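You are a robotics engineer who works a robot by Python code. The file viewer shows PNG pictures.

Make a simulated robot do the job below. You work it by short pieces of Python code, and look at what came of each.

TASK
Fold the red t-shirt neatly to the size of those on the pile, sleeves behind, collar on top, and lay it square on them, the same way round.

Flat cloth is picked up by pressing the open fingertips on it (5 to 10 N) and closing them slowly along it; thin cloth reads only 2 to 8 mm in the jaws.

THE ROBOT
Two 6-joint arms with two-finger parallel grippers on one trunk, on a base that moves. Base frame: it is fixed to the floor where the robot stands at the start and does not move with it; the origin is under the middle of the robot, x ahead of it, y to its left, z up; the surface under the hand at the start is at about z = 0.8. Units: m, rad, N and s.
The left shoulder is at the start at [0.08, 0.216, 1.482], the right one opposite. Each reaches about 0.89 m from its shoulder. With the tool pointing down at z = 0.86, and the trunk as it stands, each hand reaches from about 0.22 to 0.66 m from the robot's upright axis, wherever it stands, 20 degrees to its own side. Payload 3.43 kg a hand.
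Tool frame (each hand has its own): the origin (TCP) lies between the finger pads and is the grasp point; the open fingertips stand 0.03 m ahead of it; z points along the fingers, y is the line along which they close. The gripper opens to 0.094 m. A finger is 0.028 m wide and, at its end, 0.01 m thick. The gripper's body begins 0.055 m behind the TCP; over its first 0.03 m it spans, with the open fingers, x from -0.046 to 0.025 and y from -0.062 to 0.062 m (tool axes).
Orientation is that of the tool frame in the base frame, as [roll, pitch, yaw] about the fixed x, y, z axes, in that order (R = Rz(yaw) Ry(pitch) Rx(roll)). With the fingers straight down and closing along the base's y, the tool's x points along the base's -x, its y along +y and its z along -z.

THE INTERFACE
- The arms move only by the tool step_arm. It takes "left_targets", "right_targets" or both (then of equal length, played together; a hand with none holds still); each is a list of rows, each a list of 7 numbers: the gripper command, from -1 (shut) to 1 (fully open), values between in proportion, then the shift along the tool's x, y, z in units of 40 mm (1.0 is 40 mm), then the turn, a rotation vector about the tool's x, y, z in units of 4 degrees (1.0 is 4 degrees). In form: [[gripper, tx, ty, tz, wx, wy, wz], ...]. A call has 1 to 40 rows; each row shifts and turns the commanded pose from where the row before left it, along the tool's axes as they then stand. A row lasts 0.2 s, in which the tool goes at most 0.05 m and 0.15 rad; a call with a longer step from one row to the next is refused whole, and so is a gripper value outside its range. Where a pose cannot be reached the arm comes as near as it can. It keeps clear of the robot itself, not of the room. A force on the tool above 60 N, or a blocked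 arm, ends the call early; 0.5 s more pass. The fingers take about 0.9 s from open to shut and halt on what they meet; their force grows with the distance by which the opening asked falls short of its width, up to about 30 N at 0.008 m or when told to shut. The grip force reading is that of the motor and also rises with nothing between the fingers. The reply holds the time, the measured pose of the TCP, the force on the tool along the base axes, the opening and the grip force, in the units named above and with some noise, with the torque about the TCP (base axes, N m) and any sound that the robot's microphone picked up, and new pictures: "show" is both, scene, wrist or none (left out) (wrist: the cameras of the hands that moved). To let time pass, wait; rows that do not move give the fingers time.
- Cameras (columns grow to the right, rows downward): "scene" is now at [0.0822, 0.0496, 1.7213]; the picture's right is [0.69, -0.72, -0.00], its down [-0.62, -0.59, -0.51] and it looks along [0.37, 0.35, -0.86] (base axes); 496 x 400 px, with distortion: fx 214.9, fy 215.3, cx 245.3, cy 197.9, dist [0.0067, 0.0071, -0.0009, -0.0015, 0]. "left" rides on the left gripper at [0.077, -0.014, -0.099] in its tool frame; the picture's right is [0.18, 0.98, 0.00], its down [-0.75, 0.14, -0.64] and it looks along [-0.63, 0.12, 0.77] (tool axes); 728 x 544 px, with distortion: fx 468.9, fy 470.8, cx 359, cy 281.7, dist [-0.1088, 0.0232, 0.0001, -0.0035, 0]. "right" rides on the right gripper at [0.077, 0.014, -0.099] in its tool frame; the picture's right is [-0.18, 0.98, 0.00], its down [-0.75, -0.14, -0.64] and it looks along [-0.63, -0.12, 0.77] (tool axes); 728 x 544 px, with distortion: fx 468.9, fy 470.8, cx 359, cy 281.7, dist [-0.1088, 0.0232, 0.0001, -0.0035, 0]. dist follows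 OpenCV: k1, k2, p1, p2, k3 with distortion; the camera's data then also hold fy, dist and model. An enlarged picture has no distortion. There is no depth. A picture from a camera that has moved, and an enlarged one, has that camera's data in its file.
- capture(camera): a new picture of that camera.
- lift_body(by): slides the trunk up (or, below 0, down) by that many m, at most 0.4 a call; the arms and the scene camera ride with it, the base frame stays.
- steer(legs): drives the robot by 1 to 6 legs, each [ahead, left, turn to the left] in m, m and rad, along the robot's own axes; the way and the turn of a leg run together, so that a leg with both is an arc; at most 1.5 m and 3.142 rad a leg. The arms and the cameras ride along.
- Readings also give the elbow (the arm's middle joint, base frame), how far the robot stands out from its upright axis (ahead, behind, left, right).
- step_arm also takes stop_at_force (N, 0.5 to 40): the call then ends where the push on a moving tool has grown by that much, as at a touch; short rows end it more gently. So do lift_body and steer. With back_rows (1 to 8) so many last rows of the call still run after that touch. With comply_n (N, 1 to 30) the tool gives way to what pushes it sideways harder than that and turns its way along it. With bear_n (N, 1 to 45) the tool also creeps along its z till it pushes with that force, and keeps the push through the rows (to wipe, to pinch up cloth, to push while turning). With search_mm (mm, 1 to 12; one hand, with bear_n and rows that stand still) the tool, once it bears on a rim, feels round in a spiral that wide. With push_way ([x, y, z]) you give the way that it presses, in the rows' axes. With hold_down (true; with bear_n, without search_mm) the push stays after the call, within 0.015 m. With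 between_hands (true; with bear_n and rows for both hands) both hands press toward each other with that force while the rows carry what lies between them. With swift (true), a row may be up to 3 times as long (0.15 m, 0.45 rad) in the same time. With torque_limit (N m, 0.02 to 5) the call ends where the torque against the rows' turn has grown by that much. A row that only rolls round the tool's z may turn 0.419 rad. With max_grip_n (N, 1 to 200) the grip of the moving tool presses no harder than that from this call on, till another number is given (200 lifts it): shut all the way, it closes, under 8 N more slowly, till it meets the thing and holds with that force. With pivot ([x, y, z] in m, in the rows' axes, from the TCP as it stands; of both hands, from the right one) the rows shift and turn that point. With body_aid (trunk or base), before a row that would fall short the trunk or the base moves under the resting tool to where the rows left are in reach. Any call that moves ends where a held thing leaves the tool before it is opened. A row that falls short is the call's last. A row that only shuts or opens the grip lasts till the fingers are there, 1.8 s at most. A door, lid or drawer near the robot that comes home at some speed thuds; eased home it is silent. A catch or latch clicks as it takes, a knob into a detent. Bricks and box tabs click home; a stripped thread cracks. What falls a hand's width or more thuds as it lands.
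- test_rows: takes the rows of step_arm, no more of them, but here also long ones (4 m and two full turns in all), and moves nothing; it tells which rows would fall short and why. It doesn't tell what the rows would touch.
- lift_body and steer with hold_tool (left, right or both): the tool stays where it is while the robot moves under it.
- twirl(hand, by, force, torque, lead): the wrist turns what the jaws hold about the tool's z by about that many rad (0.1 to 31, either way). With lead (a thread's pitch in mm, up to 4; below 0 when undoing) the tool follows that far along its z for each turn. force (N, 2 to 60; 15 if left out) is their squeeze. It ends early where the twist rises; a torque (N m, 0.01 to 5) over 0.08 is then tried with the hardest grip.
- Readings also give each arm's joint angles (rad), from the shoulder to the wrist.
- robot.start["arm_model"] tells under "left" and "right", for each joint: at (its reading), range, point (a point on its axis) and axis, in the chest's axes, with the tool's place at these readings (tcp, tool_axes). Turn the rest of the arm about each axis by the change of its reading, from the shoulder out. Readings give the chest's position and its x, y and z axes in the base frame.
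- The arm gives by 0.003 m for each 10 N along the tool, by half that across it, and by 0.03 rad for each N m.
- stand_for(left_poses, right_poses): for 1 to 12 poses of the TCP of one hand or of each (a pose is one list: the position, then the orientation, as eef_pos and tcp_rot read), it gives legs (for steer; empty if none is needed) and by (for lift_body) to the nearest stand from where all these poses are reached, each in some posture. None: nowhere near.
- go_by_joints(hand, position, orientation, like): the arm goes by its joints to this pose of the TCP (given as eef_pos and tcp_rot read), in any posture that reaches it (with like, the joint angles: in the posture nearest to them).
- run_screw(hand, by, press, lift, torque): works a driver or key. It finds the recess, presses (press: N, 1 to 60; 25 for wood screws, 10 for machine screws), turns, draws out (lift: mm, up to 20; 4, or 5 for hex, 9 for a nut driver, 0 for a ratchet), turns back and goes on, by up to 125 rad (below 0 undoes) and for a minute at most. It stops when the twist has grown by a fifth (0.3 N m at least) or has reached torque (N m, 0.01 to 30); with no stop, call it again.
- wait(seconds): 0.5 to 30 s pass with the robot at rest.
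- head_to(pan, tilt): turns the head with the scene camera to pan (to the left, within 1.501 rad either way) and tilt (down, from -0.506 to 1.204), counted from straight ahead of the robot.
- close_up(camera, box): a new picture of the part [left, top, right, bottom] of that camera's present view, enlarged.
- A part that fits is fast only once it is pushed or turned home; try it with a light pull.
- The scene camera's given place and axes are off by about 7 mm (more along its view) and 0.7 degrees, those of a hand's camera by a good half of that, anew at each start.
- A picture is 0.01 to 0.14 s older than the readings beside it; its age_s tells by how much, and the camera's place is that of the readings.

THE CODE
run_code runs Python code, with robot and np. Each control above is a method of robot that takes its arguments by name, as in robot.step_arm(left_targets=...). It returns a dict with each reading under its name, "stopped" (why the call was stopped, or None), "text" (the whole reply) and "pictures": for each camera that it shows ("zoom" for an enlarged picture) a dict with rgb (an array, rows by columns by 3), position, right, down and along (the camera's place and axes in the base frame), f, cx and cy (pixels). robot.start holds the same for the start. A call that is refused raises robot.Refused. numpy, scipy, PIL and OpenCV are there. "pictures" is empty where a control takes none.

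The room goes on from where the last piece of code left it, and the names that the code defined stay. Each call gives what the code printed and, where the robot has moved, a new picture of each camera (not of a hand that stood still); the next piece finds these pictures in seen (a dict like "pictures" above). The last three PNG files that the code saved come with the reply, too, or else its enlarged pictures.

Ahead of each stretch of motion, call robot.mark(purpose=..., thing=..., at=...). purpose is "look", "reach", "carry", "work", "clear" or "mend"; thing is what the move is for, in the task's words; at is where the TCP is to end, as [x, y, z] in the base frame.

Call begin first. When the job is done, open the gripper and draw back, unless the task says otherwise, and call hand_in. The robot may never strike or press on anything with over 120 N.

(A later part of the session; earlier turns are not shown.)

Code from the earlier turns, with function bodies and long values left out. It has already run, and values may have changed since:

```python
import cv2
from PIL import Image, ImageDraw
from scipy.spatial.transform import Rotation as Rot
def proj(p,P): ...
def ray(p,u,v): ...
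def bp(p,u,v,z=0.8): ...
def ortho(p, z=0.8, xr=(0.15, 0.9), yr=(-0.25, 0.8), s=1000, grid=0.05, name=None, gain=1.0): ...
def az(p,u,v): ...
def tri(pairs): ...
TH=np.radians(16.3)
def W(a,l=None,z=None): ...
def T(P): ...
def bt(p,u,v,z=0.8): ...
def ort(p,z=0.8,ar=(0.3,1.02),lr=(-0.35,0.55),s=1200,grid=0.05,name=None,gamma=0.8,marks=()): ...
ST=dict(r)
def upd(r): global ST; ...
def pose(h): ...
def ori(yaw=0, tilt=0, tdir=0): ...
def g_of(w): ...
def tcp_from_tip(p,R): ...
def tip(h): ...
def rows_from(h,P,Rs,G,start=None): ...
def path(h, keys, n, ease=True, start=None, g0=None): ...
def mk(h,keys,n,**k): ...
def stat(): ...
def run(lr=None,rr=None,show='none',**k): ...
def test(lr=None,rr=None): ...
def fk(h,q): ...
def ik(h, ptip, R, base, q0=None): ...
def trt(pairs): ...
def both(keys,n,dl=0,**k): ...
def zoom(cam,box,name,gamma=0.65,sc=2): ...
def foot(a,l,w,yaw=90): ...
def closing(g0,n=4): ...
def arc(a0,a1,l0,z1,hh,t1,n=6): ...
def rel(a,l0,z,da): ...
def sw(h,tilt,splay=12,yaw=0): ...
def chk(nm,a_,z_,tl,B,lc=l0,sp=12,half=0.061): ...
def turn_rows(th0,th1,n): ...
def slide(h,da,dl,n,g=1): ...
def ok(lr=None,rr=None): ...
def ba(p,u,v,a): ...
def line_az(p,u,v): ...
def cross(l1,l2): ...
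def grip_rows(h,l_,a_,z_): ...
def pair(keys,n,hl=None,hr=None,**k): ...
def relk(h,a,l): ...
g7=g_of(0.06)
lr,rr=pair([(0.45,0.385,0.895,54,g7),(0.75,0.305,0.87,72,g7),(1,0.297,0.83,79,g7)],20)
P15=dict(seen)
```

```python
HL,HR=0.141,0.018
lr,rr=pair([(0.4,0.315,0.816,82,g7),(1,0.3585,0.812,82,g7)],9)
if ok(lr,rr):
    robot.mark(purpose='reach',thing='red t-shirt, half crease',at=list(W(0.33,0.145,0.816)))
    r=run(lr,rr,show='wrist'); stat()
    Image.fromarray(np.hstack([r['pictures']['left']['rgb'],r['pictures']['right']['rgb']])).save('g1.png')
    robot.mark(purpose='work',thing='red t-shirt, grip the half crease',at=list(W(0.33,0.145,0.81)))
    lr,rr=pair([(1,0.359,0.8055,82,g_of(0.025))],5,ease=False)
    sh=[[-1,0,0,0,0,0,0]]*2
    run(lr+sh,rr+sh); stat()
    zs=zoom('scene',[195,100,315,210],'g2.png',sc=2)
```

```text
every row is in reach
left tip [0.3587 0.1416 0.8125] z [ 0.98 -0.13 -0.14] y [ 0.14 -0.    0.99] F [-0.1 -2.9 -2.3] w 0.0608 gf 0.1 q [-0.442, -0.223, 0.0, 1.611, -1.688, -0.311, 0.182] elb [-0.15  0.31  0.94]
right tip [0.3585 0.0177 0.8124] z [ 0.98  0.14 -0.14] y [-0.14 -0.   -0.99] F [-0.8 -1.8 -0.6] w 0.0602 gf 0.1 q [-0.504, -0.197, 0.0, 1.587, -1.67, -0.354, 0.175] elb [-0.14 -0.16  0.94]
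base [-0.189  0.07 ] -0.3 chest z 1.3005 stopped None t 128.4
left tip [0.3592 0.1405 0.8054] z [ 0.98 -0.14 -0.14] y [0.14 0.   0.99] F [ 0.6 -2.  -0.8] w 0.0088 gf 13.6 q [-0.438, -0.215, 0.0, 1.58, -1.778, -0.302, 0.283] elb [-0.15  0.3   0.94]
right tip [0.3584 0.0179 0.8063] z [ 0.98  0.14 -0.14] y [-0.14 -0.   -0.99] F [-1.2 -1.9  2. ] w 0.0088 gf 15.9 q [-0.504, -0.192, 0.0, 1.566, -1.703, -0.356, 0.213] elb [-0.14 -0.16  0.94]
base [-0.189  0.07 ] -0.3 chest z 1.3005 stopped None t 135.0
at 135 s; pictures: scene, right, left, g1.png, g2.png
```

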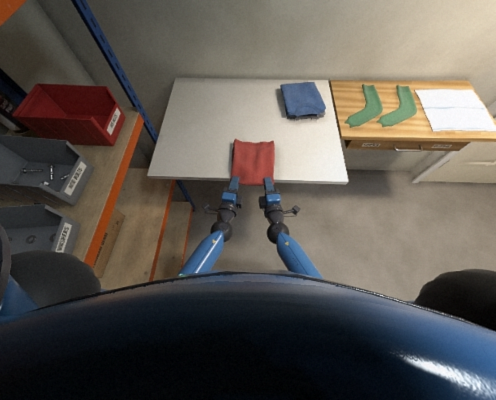

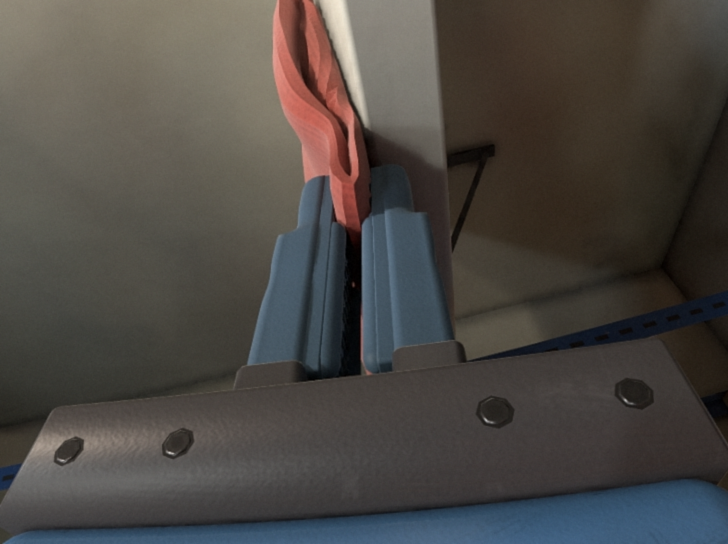

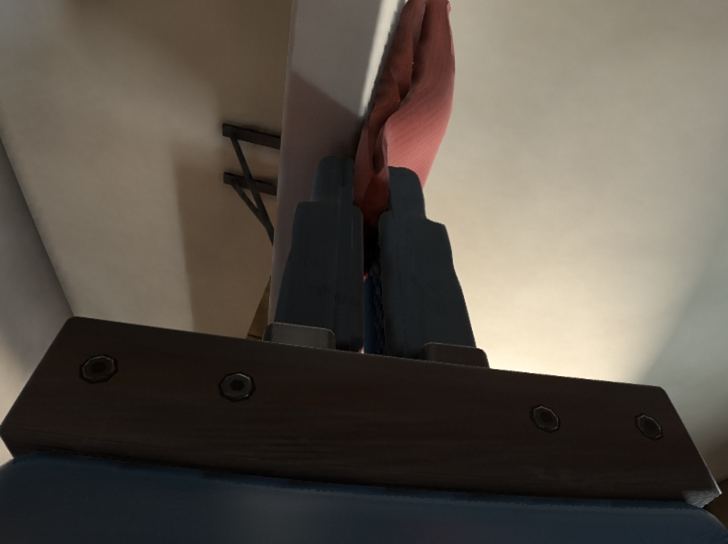

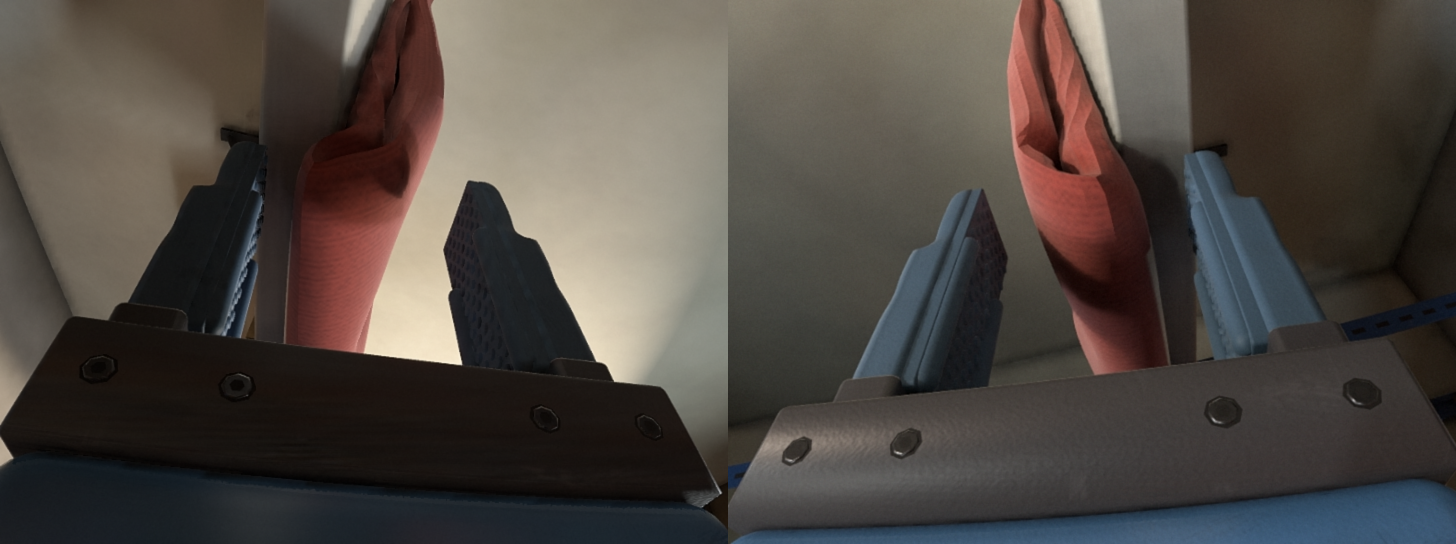

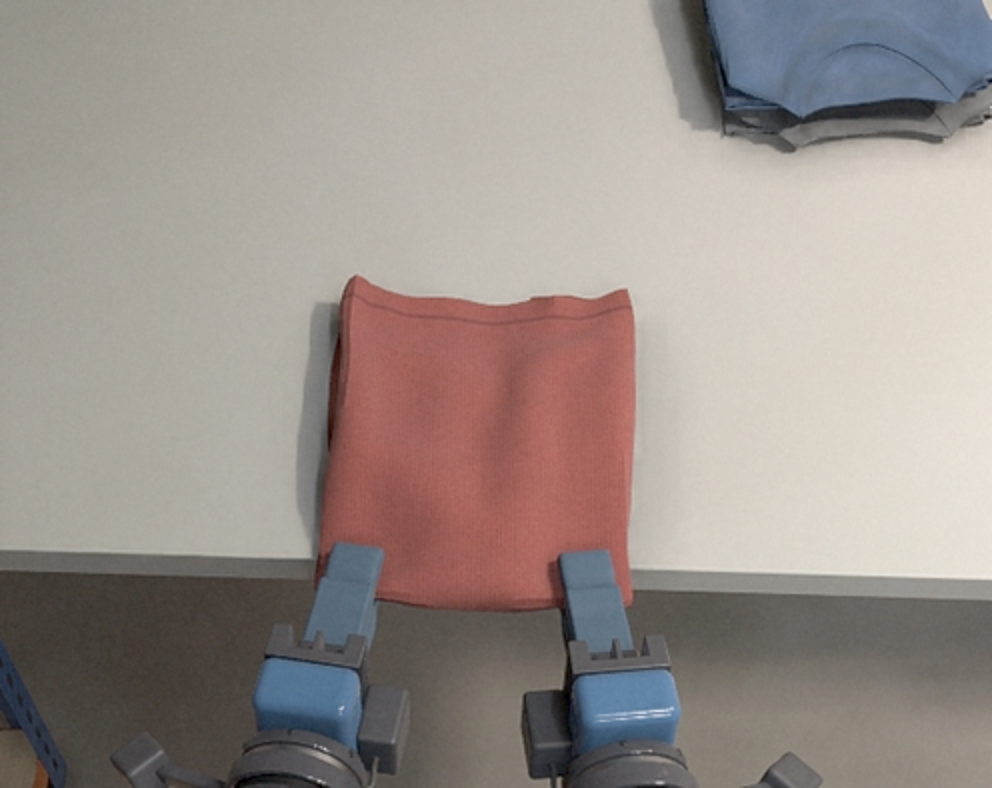

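```python
b=ST['robot x, y, heading']; Bt=T([b[0],b[1],0])
for zt in (0.70,0.76,0.62):
    xs=np.arange(0.30,0.05,-0.01)
    Rr=ori(0,50,-90)
    P_=[tcp_from_tip([Bt[0]+x,Bt[1],zt],Rr) for x in xs]
    rw=rows_from('left',P_,[Rr]*len(xs),[-1]*len(xs))
    try: print(zt,robot.test_rows(left_targets=rw)['text'][:260])
    except Exception as e: print(e)
PSI=8.5; ax=np.array([np.cos(np.radians(PSI)),np.sin(np.radians(PSI)),0]); ay=np.array([-ax[1],ax[0],0])
E=np.array([0.873,-0.136,0])
for D,ch in ((0.70,1.28),(0.715,1.26)):
    Bp=E-D*ax; print('stand',Bp.round(3),ch); q0=ST['left_joint angles']
    for s_,z_,tl in [(-0.21,1.06,60),(-0.185,1.03,52),(-0.12,0.97,35),(-0.05,0.90,16),(0,0.851,4),(0.04,0.85,13)]:
        q,e,pts=ik('left',E+s_*ax+0.0615*ay+[0,0,z_],sw('left',tl,8,PSI),(Bp[0],Bp[1],PSI,ch),q0=q0); q0=q
        print('  ',s_,q.round(2),round(e,4),'elbow',pts[3].round(2))
```

```text
0.7 left hand would fall short: row 12, 13, 14, 15, 16, 17, 18, 19, 20, 21, 22, 23, 24, 25 (row 12: the arm would meet the robot's body; short by 0.01 m and 0.0 rad; no clear posture reaches the last pose from here; it does with the base -0.141 m ahead and 0.141 t
0.76 left hand would fall short: row 12, 13, 14, 15, 16, 17, 18, 19, 20, 21, 22, 23, 24, 25 (row 12: the arm would meet the robot's body; short by 0.01 m and 0.0 rad; no clear posture reaches the last pose from here; it does with the base -0.2 m ahead and 0.0 to th
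0.62 left hand would fall short: row 12, 13, 14, 15, 16, 17, 18, 19, 20, 21, 22, 23, 24, 25 (row 12: the arm would meet the robot's body; short by 0.01 m and 0.0 rad; no clear posture reaches the last pose from here; it does with the base -0.141 m ahead and 0.141 t
stand [ 0.181 -0.239  0.   ] 1.28
   -0.21 [-0.53  0.05  0.    2.57 -0.33 -1.59 -1.31] 0.0045 elbow [ 0.28 -0.03  0.92]
   -0.185 [-0.45  0.12  0.    2.46 -0.22 -1.68 -1.32] 0.0 elbow [ 0.3  -0.04  0.92]
   -0.12 [-0.32  0.32  0.    2.1  -0.05 -1.79 -1.32] 0.0 elbow [ 0.37 -0.04  0.95]
   -0.05 [-0.24  0.57  0.    1.53  0.07 -1.79 -1.33] 0.0 elbow [ 0.45 -0.03  1.  ]
   0 [-0.2   0.85  0.    0.88  0.12 -1.63 -1.36] 0.0 elbow [ 0.52 -0.03  1.07]
   0.04 [-0.2   0.87  0.    0.83  0.09 -1.45 -1.39] 0.0 elbow [ 0.53 -0.03  1.07]
stand [ 0.166 -0.242  0.   ] 1.26
   -0.21 [-0.5   0.13  0.    2.56 -0.29 -1.66 -1.35] 0.0 elbow [ 0.29 -0.05  0.91]
   -0.185 [-0.43  0.2   0.    2.44 -0.2  -1.74 -1.34] 0.0 elbow [ 0.32 -0.05  0.91]
   -0.12 [-0.31  0.39  0.    2.07 -0.04 -1.83 -1.33] 0.0 elbow [ 0.38 -0.04  0.94]
   -0.05 [-0.23  0.63  0.    1.48  0.08 -1.81 -1.33] 0.0 elbow [ 0.46 -0.04  0.99]
   0 [-0.19  0.92  0.    0.8   0.12 -1.63 -1.37] 0.0 elbow [ 0.52 -0.03  1.07]
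   0.04 [-0.19  0.94  0.    0.74  0.1  -1.44 -1.4 ] 0.0 elbow [ 0.53 -0.03  1.08]
at 135 s; pictures: scene
```

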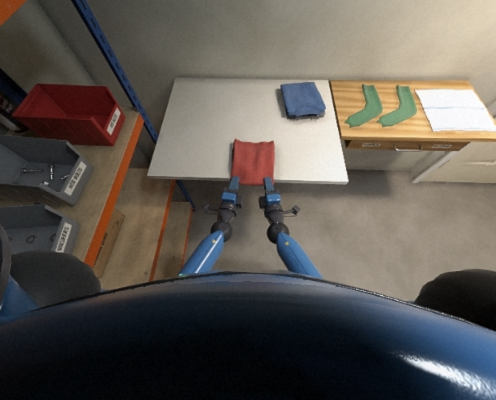

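```python
ks=[(0.25,0.372,-0.001,0.875,70),(0.55,0.385,-0.004,0.96,58),(0.8,0.37,-0.007,1.04,58),(1,0.322,-0.010,1.095,60)]
lr=mk('left',[(s,[a,0.1405+d,z],sw('left',t,8),-1) for s,a,d,z,t in ks],28); rr=mk('right',[(s,[a,0.0179+d,z],sw('right',t,8),-1) for s,a,d,z,t in ks],28)
if ok(lr,rr):
    robot.mark(purpose='carry',thing='folded red t-shirt',at=list(W(0.296,0.135,1.11)))
    run(lr,rr); stat()
    zs=zoom('scene',[195,80,315,210],'g1.png',sc=2)
```

```text
every row is in reach
left tip [0.3213 0.1303 1.095 ] z [ 0.86 -0.14 -0.49] y [ 0.5  -0.    0.87] F [ 0.9 -2.6 -3.5] w 0.0086 gf 13.4 q [-0.49, 0.122, 0.0, 2.546, -0.29, -1.637, -1.344] elb [-0.04  0.25  0.95]
right tip [0.3218 0.008  1.0944] z [ 0.86  0.14 -0.49] y [-0.5  -0.   -0.87] F [ 2.5 -0.2 -1.4] w 0.0086 gf 15.6 q [-0.485, 0.122, 0.0, 2.543, -0.278, -1.63, -1.346] elb [-0.04 -0.11  0.95]
base [-0.189  0.07 ] -0.3 chest z 1.3005 stopped None t 140.9
at 141 s; pictures: scene, right, left, g1.png
```

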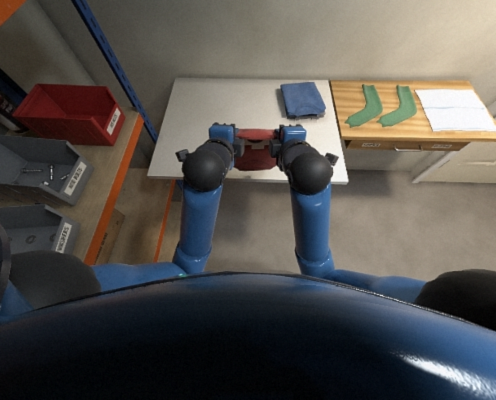

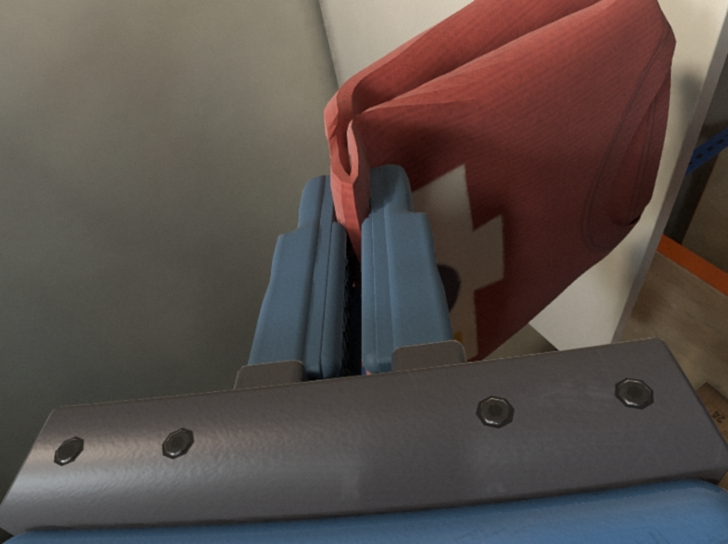

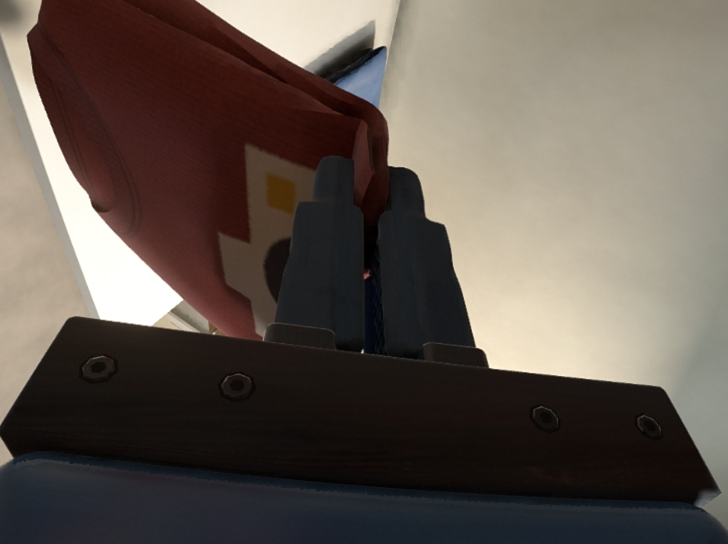

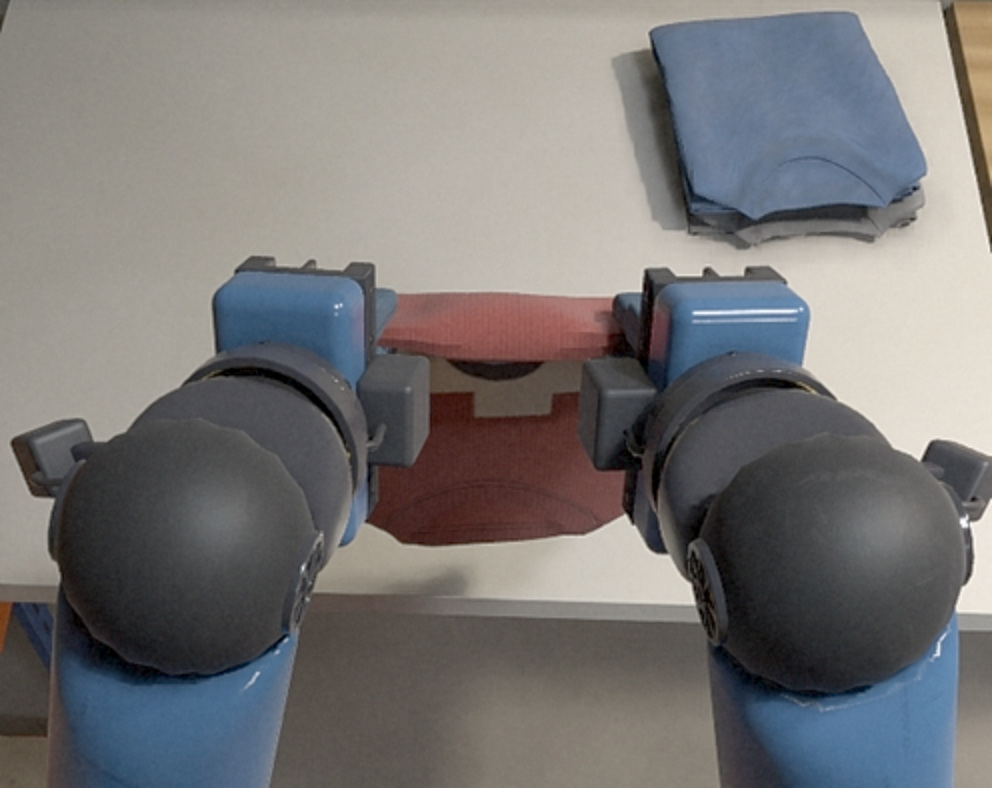

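```python
P16=dict(seen)
zl=zoom('left',[0,0,260,260],'g1.png',gamma=0.5,sc=1.4)
zr=zoom('right',[480,0,728,290],'g2.png',gamma=0.55,sc=1.4)
zs=zoom('scene',[230,145,285,180],'g3.png',gamma=0.55,sc=2)
```

```text
at 141 s; pictures: g1.png, g2.png, g3.png
```

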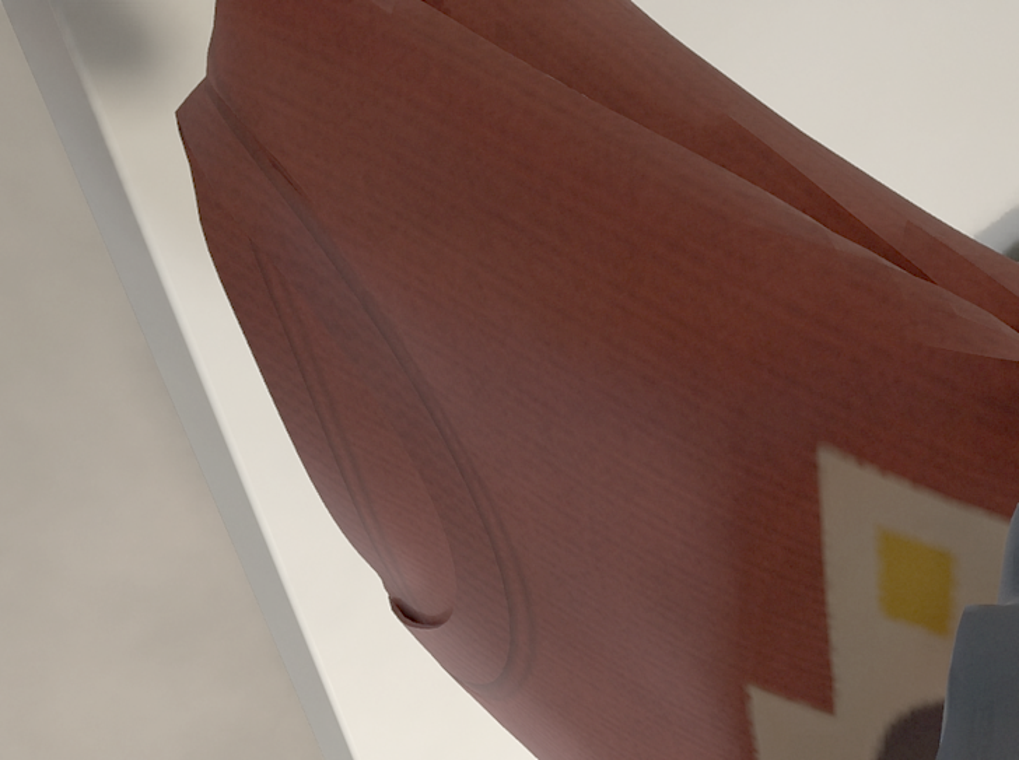

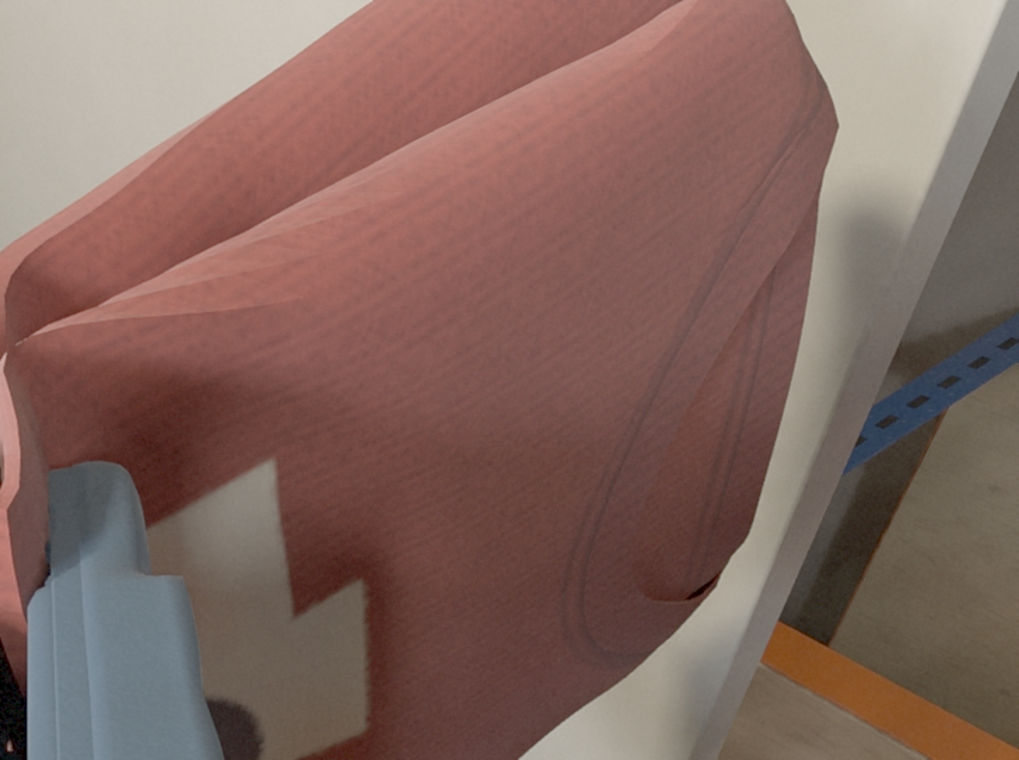

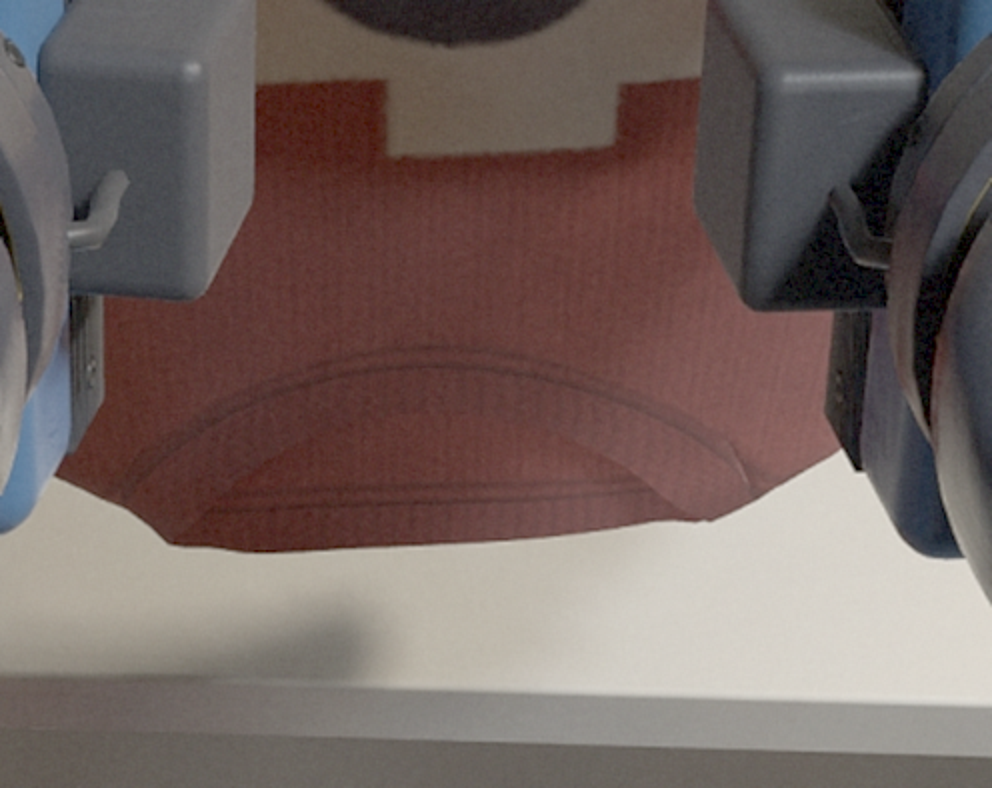

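```python
print('tip L',trt([(zl,177/1.4,113/1.4),(zs,172/2,543/2)]),'tip R',trt([(zr,838/1.4,125/1.4),(zs,712/2,521/2)]))
print('print tab',trt([(zl,748/1.4,686/1.4),(zs,388/2,157/2)]),trt([(zr,362/1.4,580/1.4),(zs,616/2,147/2)]))
Bp=E-0.715*ax
b=ST['robot x, y, heading']; th=np.radians(PSI)+TH-b[2]
d=W(Bp)-np.array([b[0],b[1],0]); dl=Rot.from_euler('z',-b[2]-th/2).apply(d)/np.sinc(th/2/np.pi); print(dl,th)
robot.mark(purpose='carry',thing='folded red t-shirt',at=list(W(E-0.23*ax+0.0615*ay+[0,0,1.11])))
r=upd(robot.steer(legs=[[float(dl[0]),float(dl[1]),float(th)]])); stat(); print(r['text'][:200])
zs=zoom('scene',[175,60,335,220],'g1.png',sc=2)
```

```text
tip L (array([0.342 , 0.1145, 0.8888]), [array([9.6, 2.5]), array([-1.6,  4.6])]) tip R (array([0.3256, 0.0096, 0.9263]), [array([-11.5,   2.8]), array([1.2, 6. ])])
print tab (array([0.3283, 0.0739, 1.0281]), [array([-0.1, -0. ]), array([-0. ,  0.1])]) (array([0.3169, 0.0376, 1.0415]), [array([-13.6,  -1.9]), array([-1.5,  9.7])])
[ 0.33174466 -0.33715742  0.        ] 0.15284165449459375
left tip [ 0.6465 -0.1037  1.0944] z [ 0.87 -0.   -0.5 ] y [0.49 0.07 0.87] F [ 0.5 -2.6 -1.2] w 0.0086 gf 12.9 q [-0.49, 0.122, 0.0, 2.546, -0.29, -1.637, -1.344] elb [ 0.27 -0.04  0.95]
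right tip [ 0.6663 -0.2244  1.0938] z [ 0.83  0.27 -0.49] y [-0.49 -0.08 -0.87] F [-1.2 -0.7  0.1] w 0.0086 gf 15.6 q [-0.485, 0.122, 0.0, 2.541, -0.276, -1.63, -1.346] elb [ 0.33 -0.39  0.95]
base [ 0.15  -0.241] 8.7 chest z 1.3005 stopped None t 145.0
clock: 145.0
left_eef_pos: [0.6246, 0.0747, 1.1093]
left_tcp_rot: [2.091, 0.066, 1.889]
left_contact_force: [1.2, -2.4, -1.2]
left_ft_torque: [-0.07, 0.15, 0.21]
left_gripper_width: 0.0086
left_grasp_
at 146 s; pictures: scene, right, left, g1.png
```

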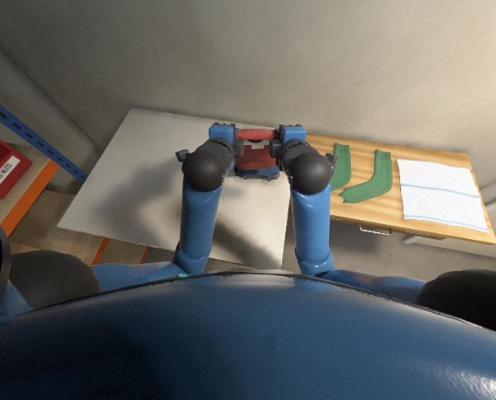

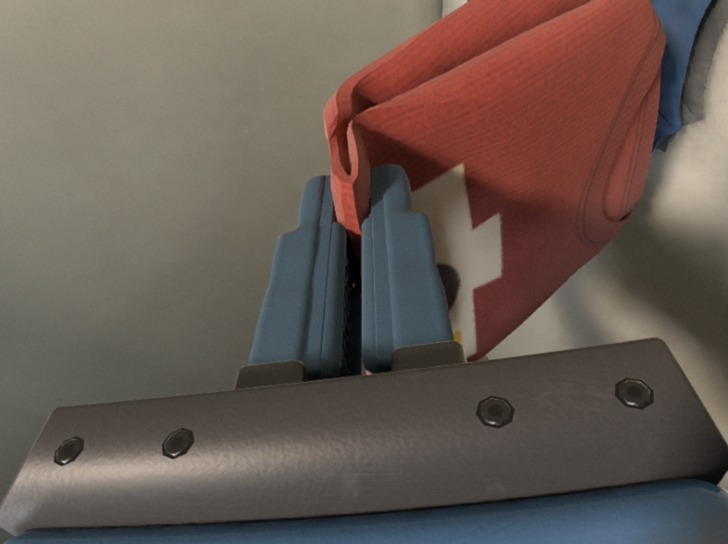

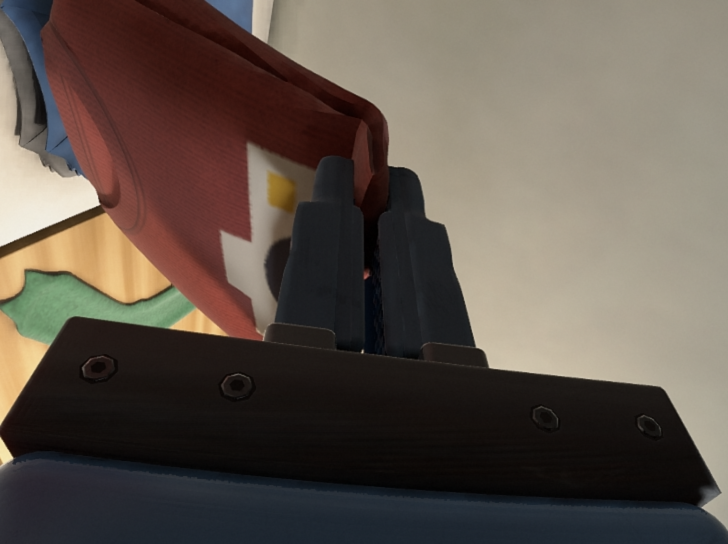

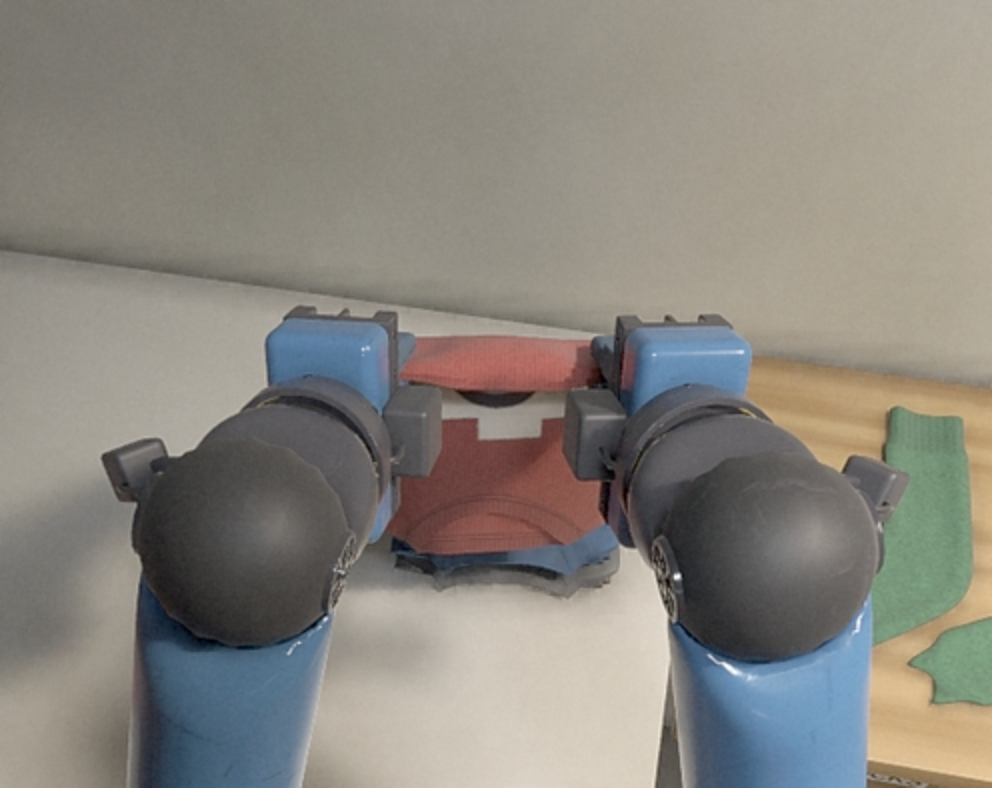

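```python
P17=dict(seen)
KP={'bL':[0.6812,-0.1198,0.8297],'bR':[0.6962,-0.2177,0.829],'hemL':[0.6955,-0.0733,0.8239],'gL':[0.6789,-0.121,0.8079],'farL':[0.887,-0.047,0.83],'farR':[0.915,-0.216,0.83],'shR':[0.73,-0.2515,0.83],'tblNR':[0.364,-0.305,0.8],'tblFR':[0.981,-0.307,0.8]}
def over(p,name,gamma=0.55,sc=1.4,KP=KP):
    im=np.clip(255*(p['rgb']/255.)**gamma,0,255).astype(np.uint8); im=cv2.resize(im,None,fx=sc,fy=sc,interpolation=cv2.INTER_CUBIC)
    for k,X in KP.items():
        uv=proj(p,W(X))*sc
        if np.all(np.isfinite(uv)) and abs(uv).max()<5000:
            cv2.drawMarker(im,(int(uv[0]),int(uv[1])),(0,255,0),0,10,1); cv2.putText(im,k,(int(uv[0])+5,int(uv[1])-5),0,0.45,(0,255,0),1)
    Image.fromarray(im).save(name)
zl=robot.close_up(camera='left',box=[0,0,240,260])['pictures']['zoom']; over(zl,'g1.png')
zr=robot.close_up(camera='right',box=[540,0,728,240])['pictures']['zoom']; over(zr,'g2.png')
zs=robot.close_up(camera='scene',box=[225,150,290,195])['pictures']['zoom']; over(zs,'g3.png',sc=2)
```

```text
at 147 s; pictures: g1.png, g2.png, g3.png
```

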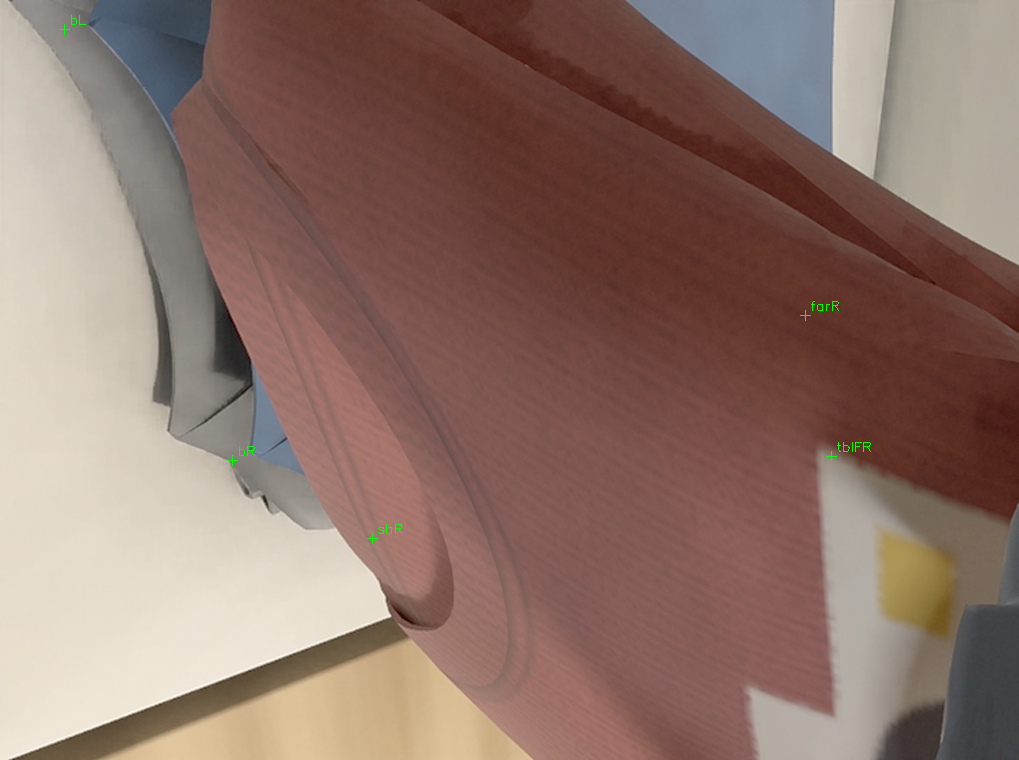

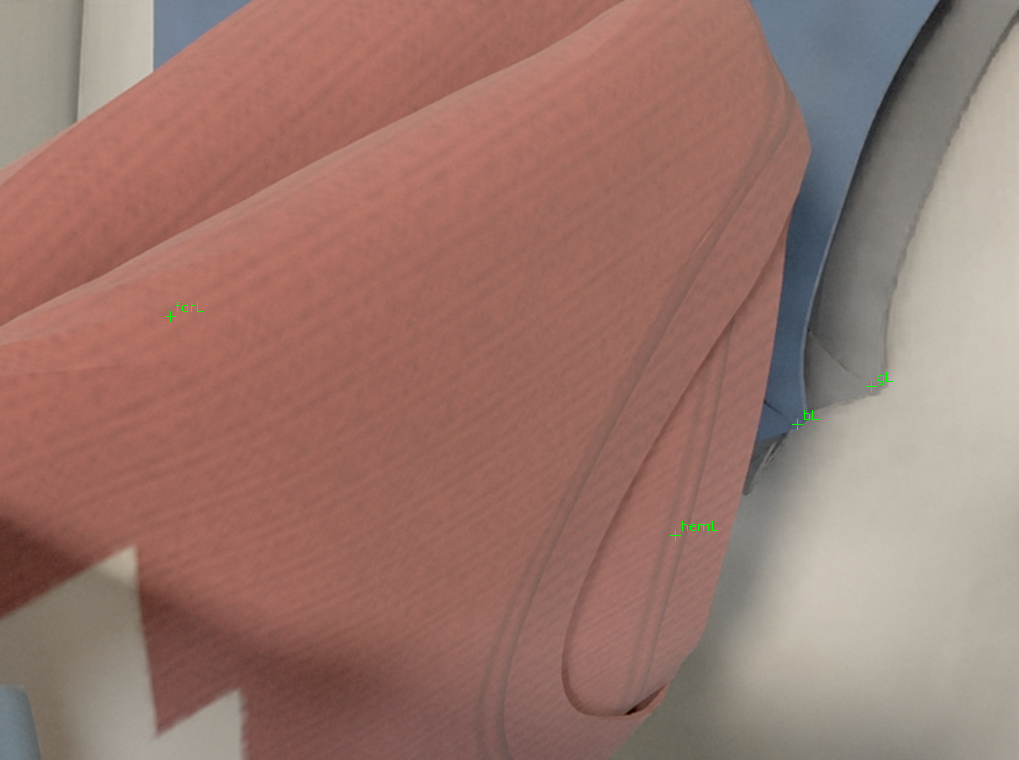

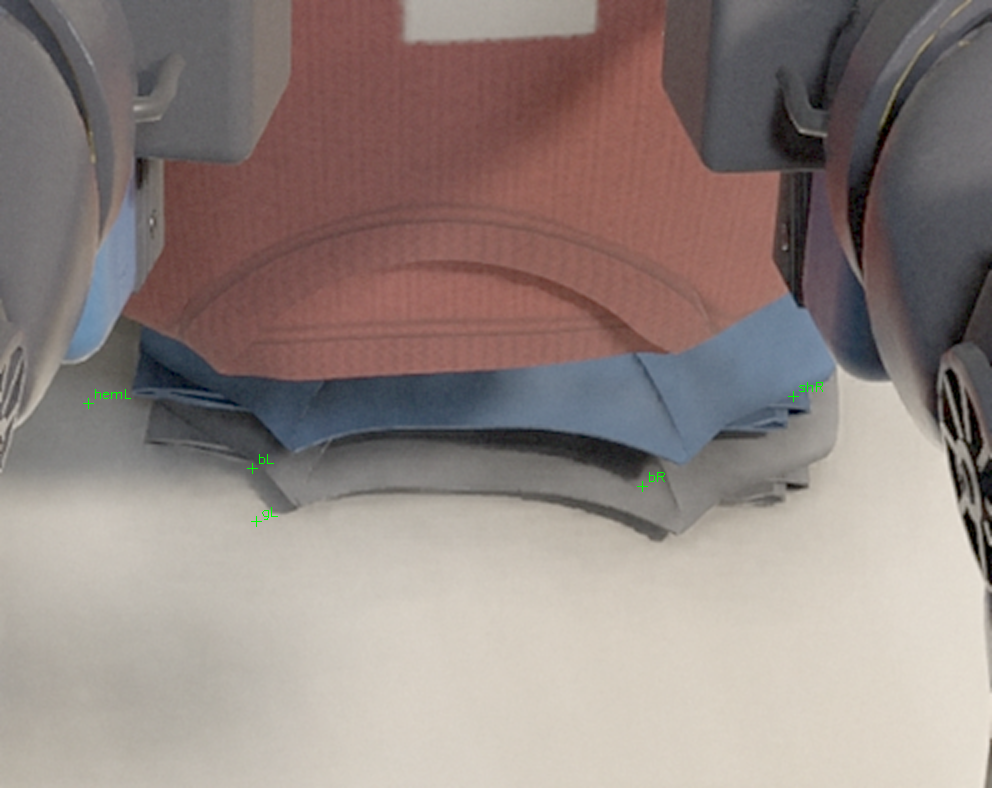

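```python
E=np.array([0.875,-0.1375,0])
def pairP(keys,n,**k):
    return (mk('left',[(f,E+s*ax+0.0612*ay+[0,0,z],sw('left',t,8,PSI),g) for f,s,z,t,g in keys],n,**k),mk('right',[(f,E+s*ax-0.0612*ay+[0,0,z],sw('right',t,8,PSI),g) for f,s,z,t,g in keys],n,**k))
robot.mark(purpose='carry',thing='folded red t-shirt, onto the pile',at=list(W(E-0.14*ax+0.065*ay+[0,0,0.995])))
upd(robot.lift_body(by=-0.045))
lr,rr=pairP([(0.25,-0.237,1.016,52,-1),(0.45,-0.21,1.004,44,-1),(0.7,-0.165,0.997,38,-1),(1,-0.12,0.97,31,-1)],20)
if ok(lr,rr):
    run(lr,rr); stat()
    zs=zoom('scene',[205,115,305,205],'g1.png',sc=2)
```

```text
every row is in reach
left tip [ 0.7485 -0.0952  0.97  ] z [ 0.52 -0.07 -0.85] y [0.85 0.13 0.51] F [-0.1 -2.1 -0.4] w 0.0084 gf 13.0 q [-0.298, 0.478, 0.0, 1.963, -0.01, -1.883, -1.321] elb [ 0.39 -0.05  0.95]
right tip [ 0.7658 -0.2158  0.9699] z [ 0.49  0.21 -0.85] y [-0.85 -0.13 -0.52] F [-0.2  1.1  1.7] w 0.0084 gf 14.5 q [-0.276, 0.464, 0.0, 1.984, -0.009, -1.887, -1.337] elb [ 0.44 -0.36  0.95]
base [ 0.149 -0.241] 8.7 chest z 1.2558 stopped None t 153.2
at 154 s; pictures: scene, right, left, g1.png
```

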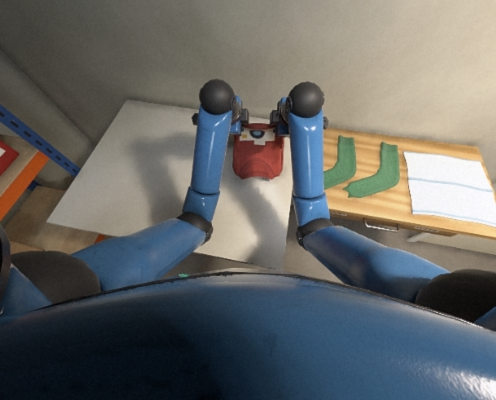

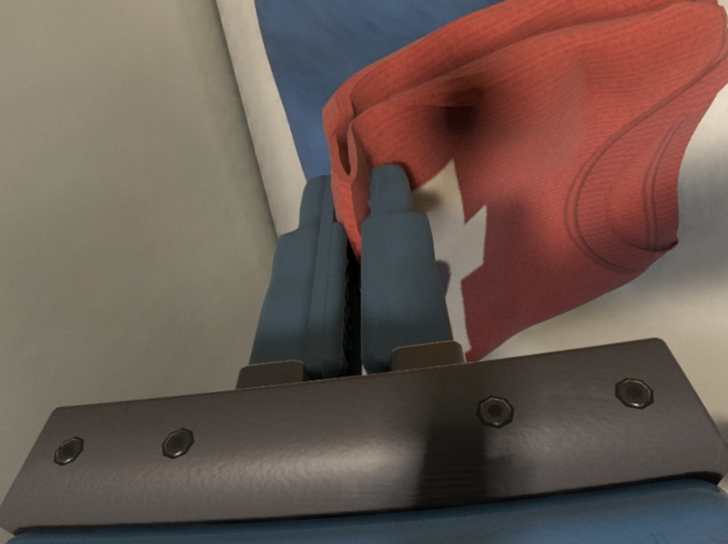

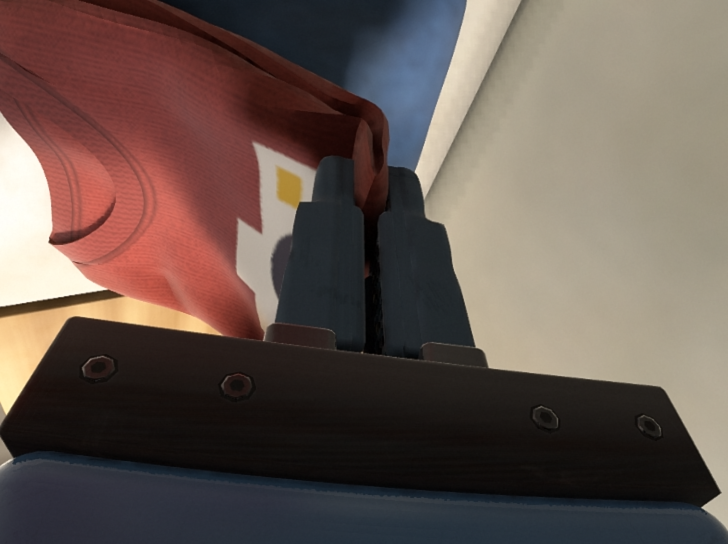

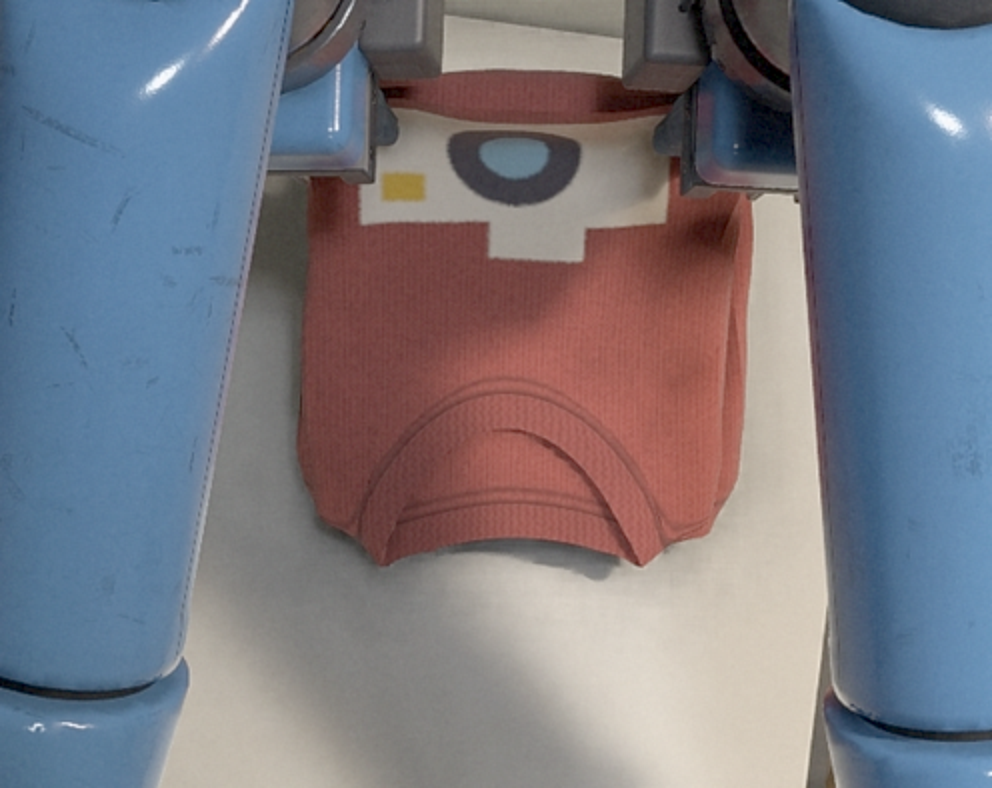

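```python
lr,rr=pairP([(0.5,-0.062,0.915,19,-1),(0.82,-0.026,0.872,11,-1),(1,-0.010,0.857,8,-1)],18)
if ok(lr,rr):
    robot.mark(purpose='carry',thing='folded red t-shirt, onto the pile',at=list(W(E-0.014*ax+0.065*ay+[0,0,0.887])))
    run(lr,rr); stat()
    zs=zoom('scene',[205,105,305,195],'g1.png',sc=2)
```

```text
every row is in reach
left tip [ 0.8551 -0.0774  0.8587] z [ 0.17 -0.12 -0.98] y [0.98 0.15 0.15] F [-0.2 -2.8  3.2] w 0.0089 gf 14.1 q [-0.206, 0.881, 0.0, 0.915, 0.106, -1.623, -1.361] elb [ 0.5  -0.03  1.05]
right tip [ 0.8725 -0.1994  0.8588] z [ 0.11  0.16 -0.98] y [-0.98 -0.15 -0.14] F [-1.8  1.4  4.4] w 0.0086 gf 15.2 q [-0.185, 0.874, 0.0, 0.929, 0.119, -1.641, -1.375] elb [ 0.55 -0.34  1.05]
base [ 0.149 -0.241] 8.7 chest z 1.2558 stopped None t 160.8
at 161 s; pictures: scene, right, left, g1.png
```

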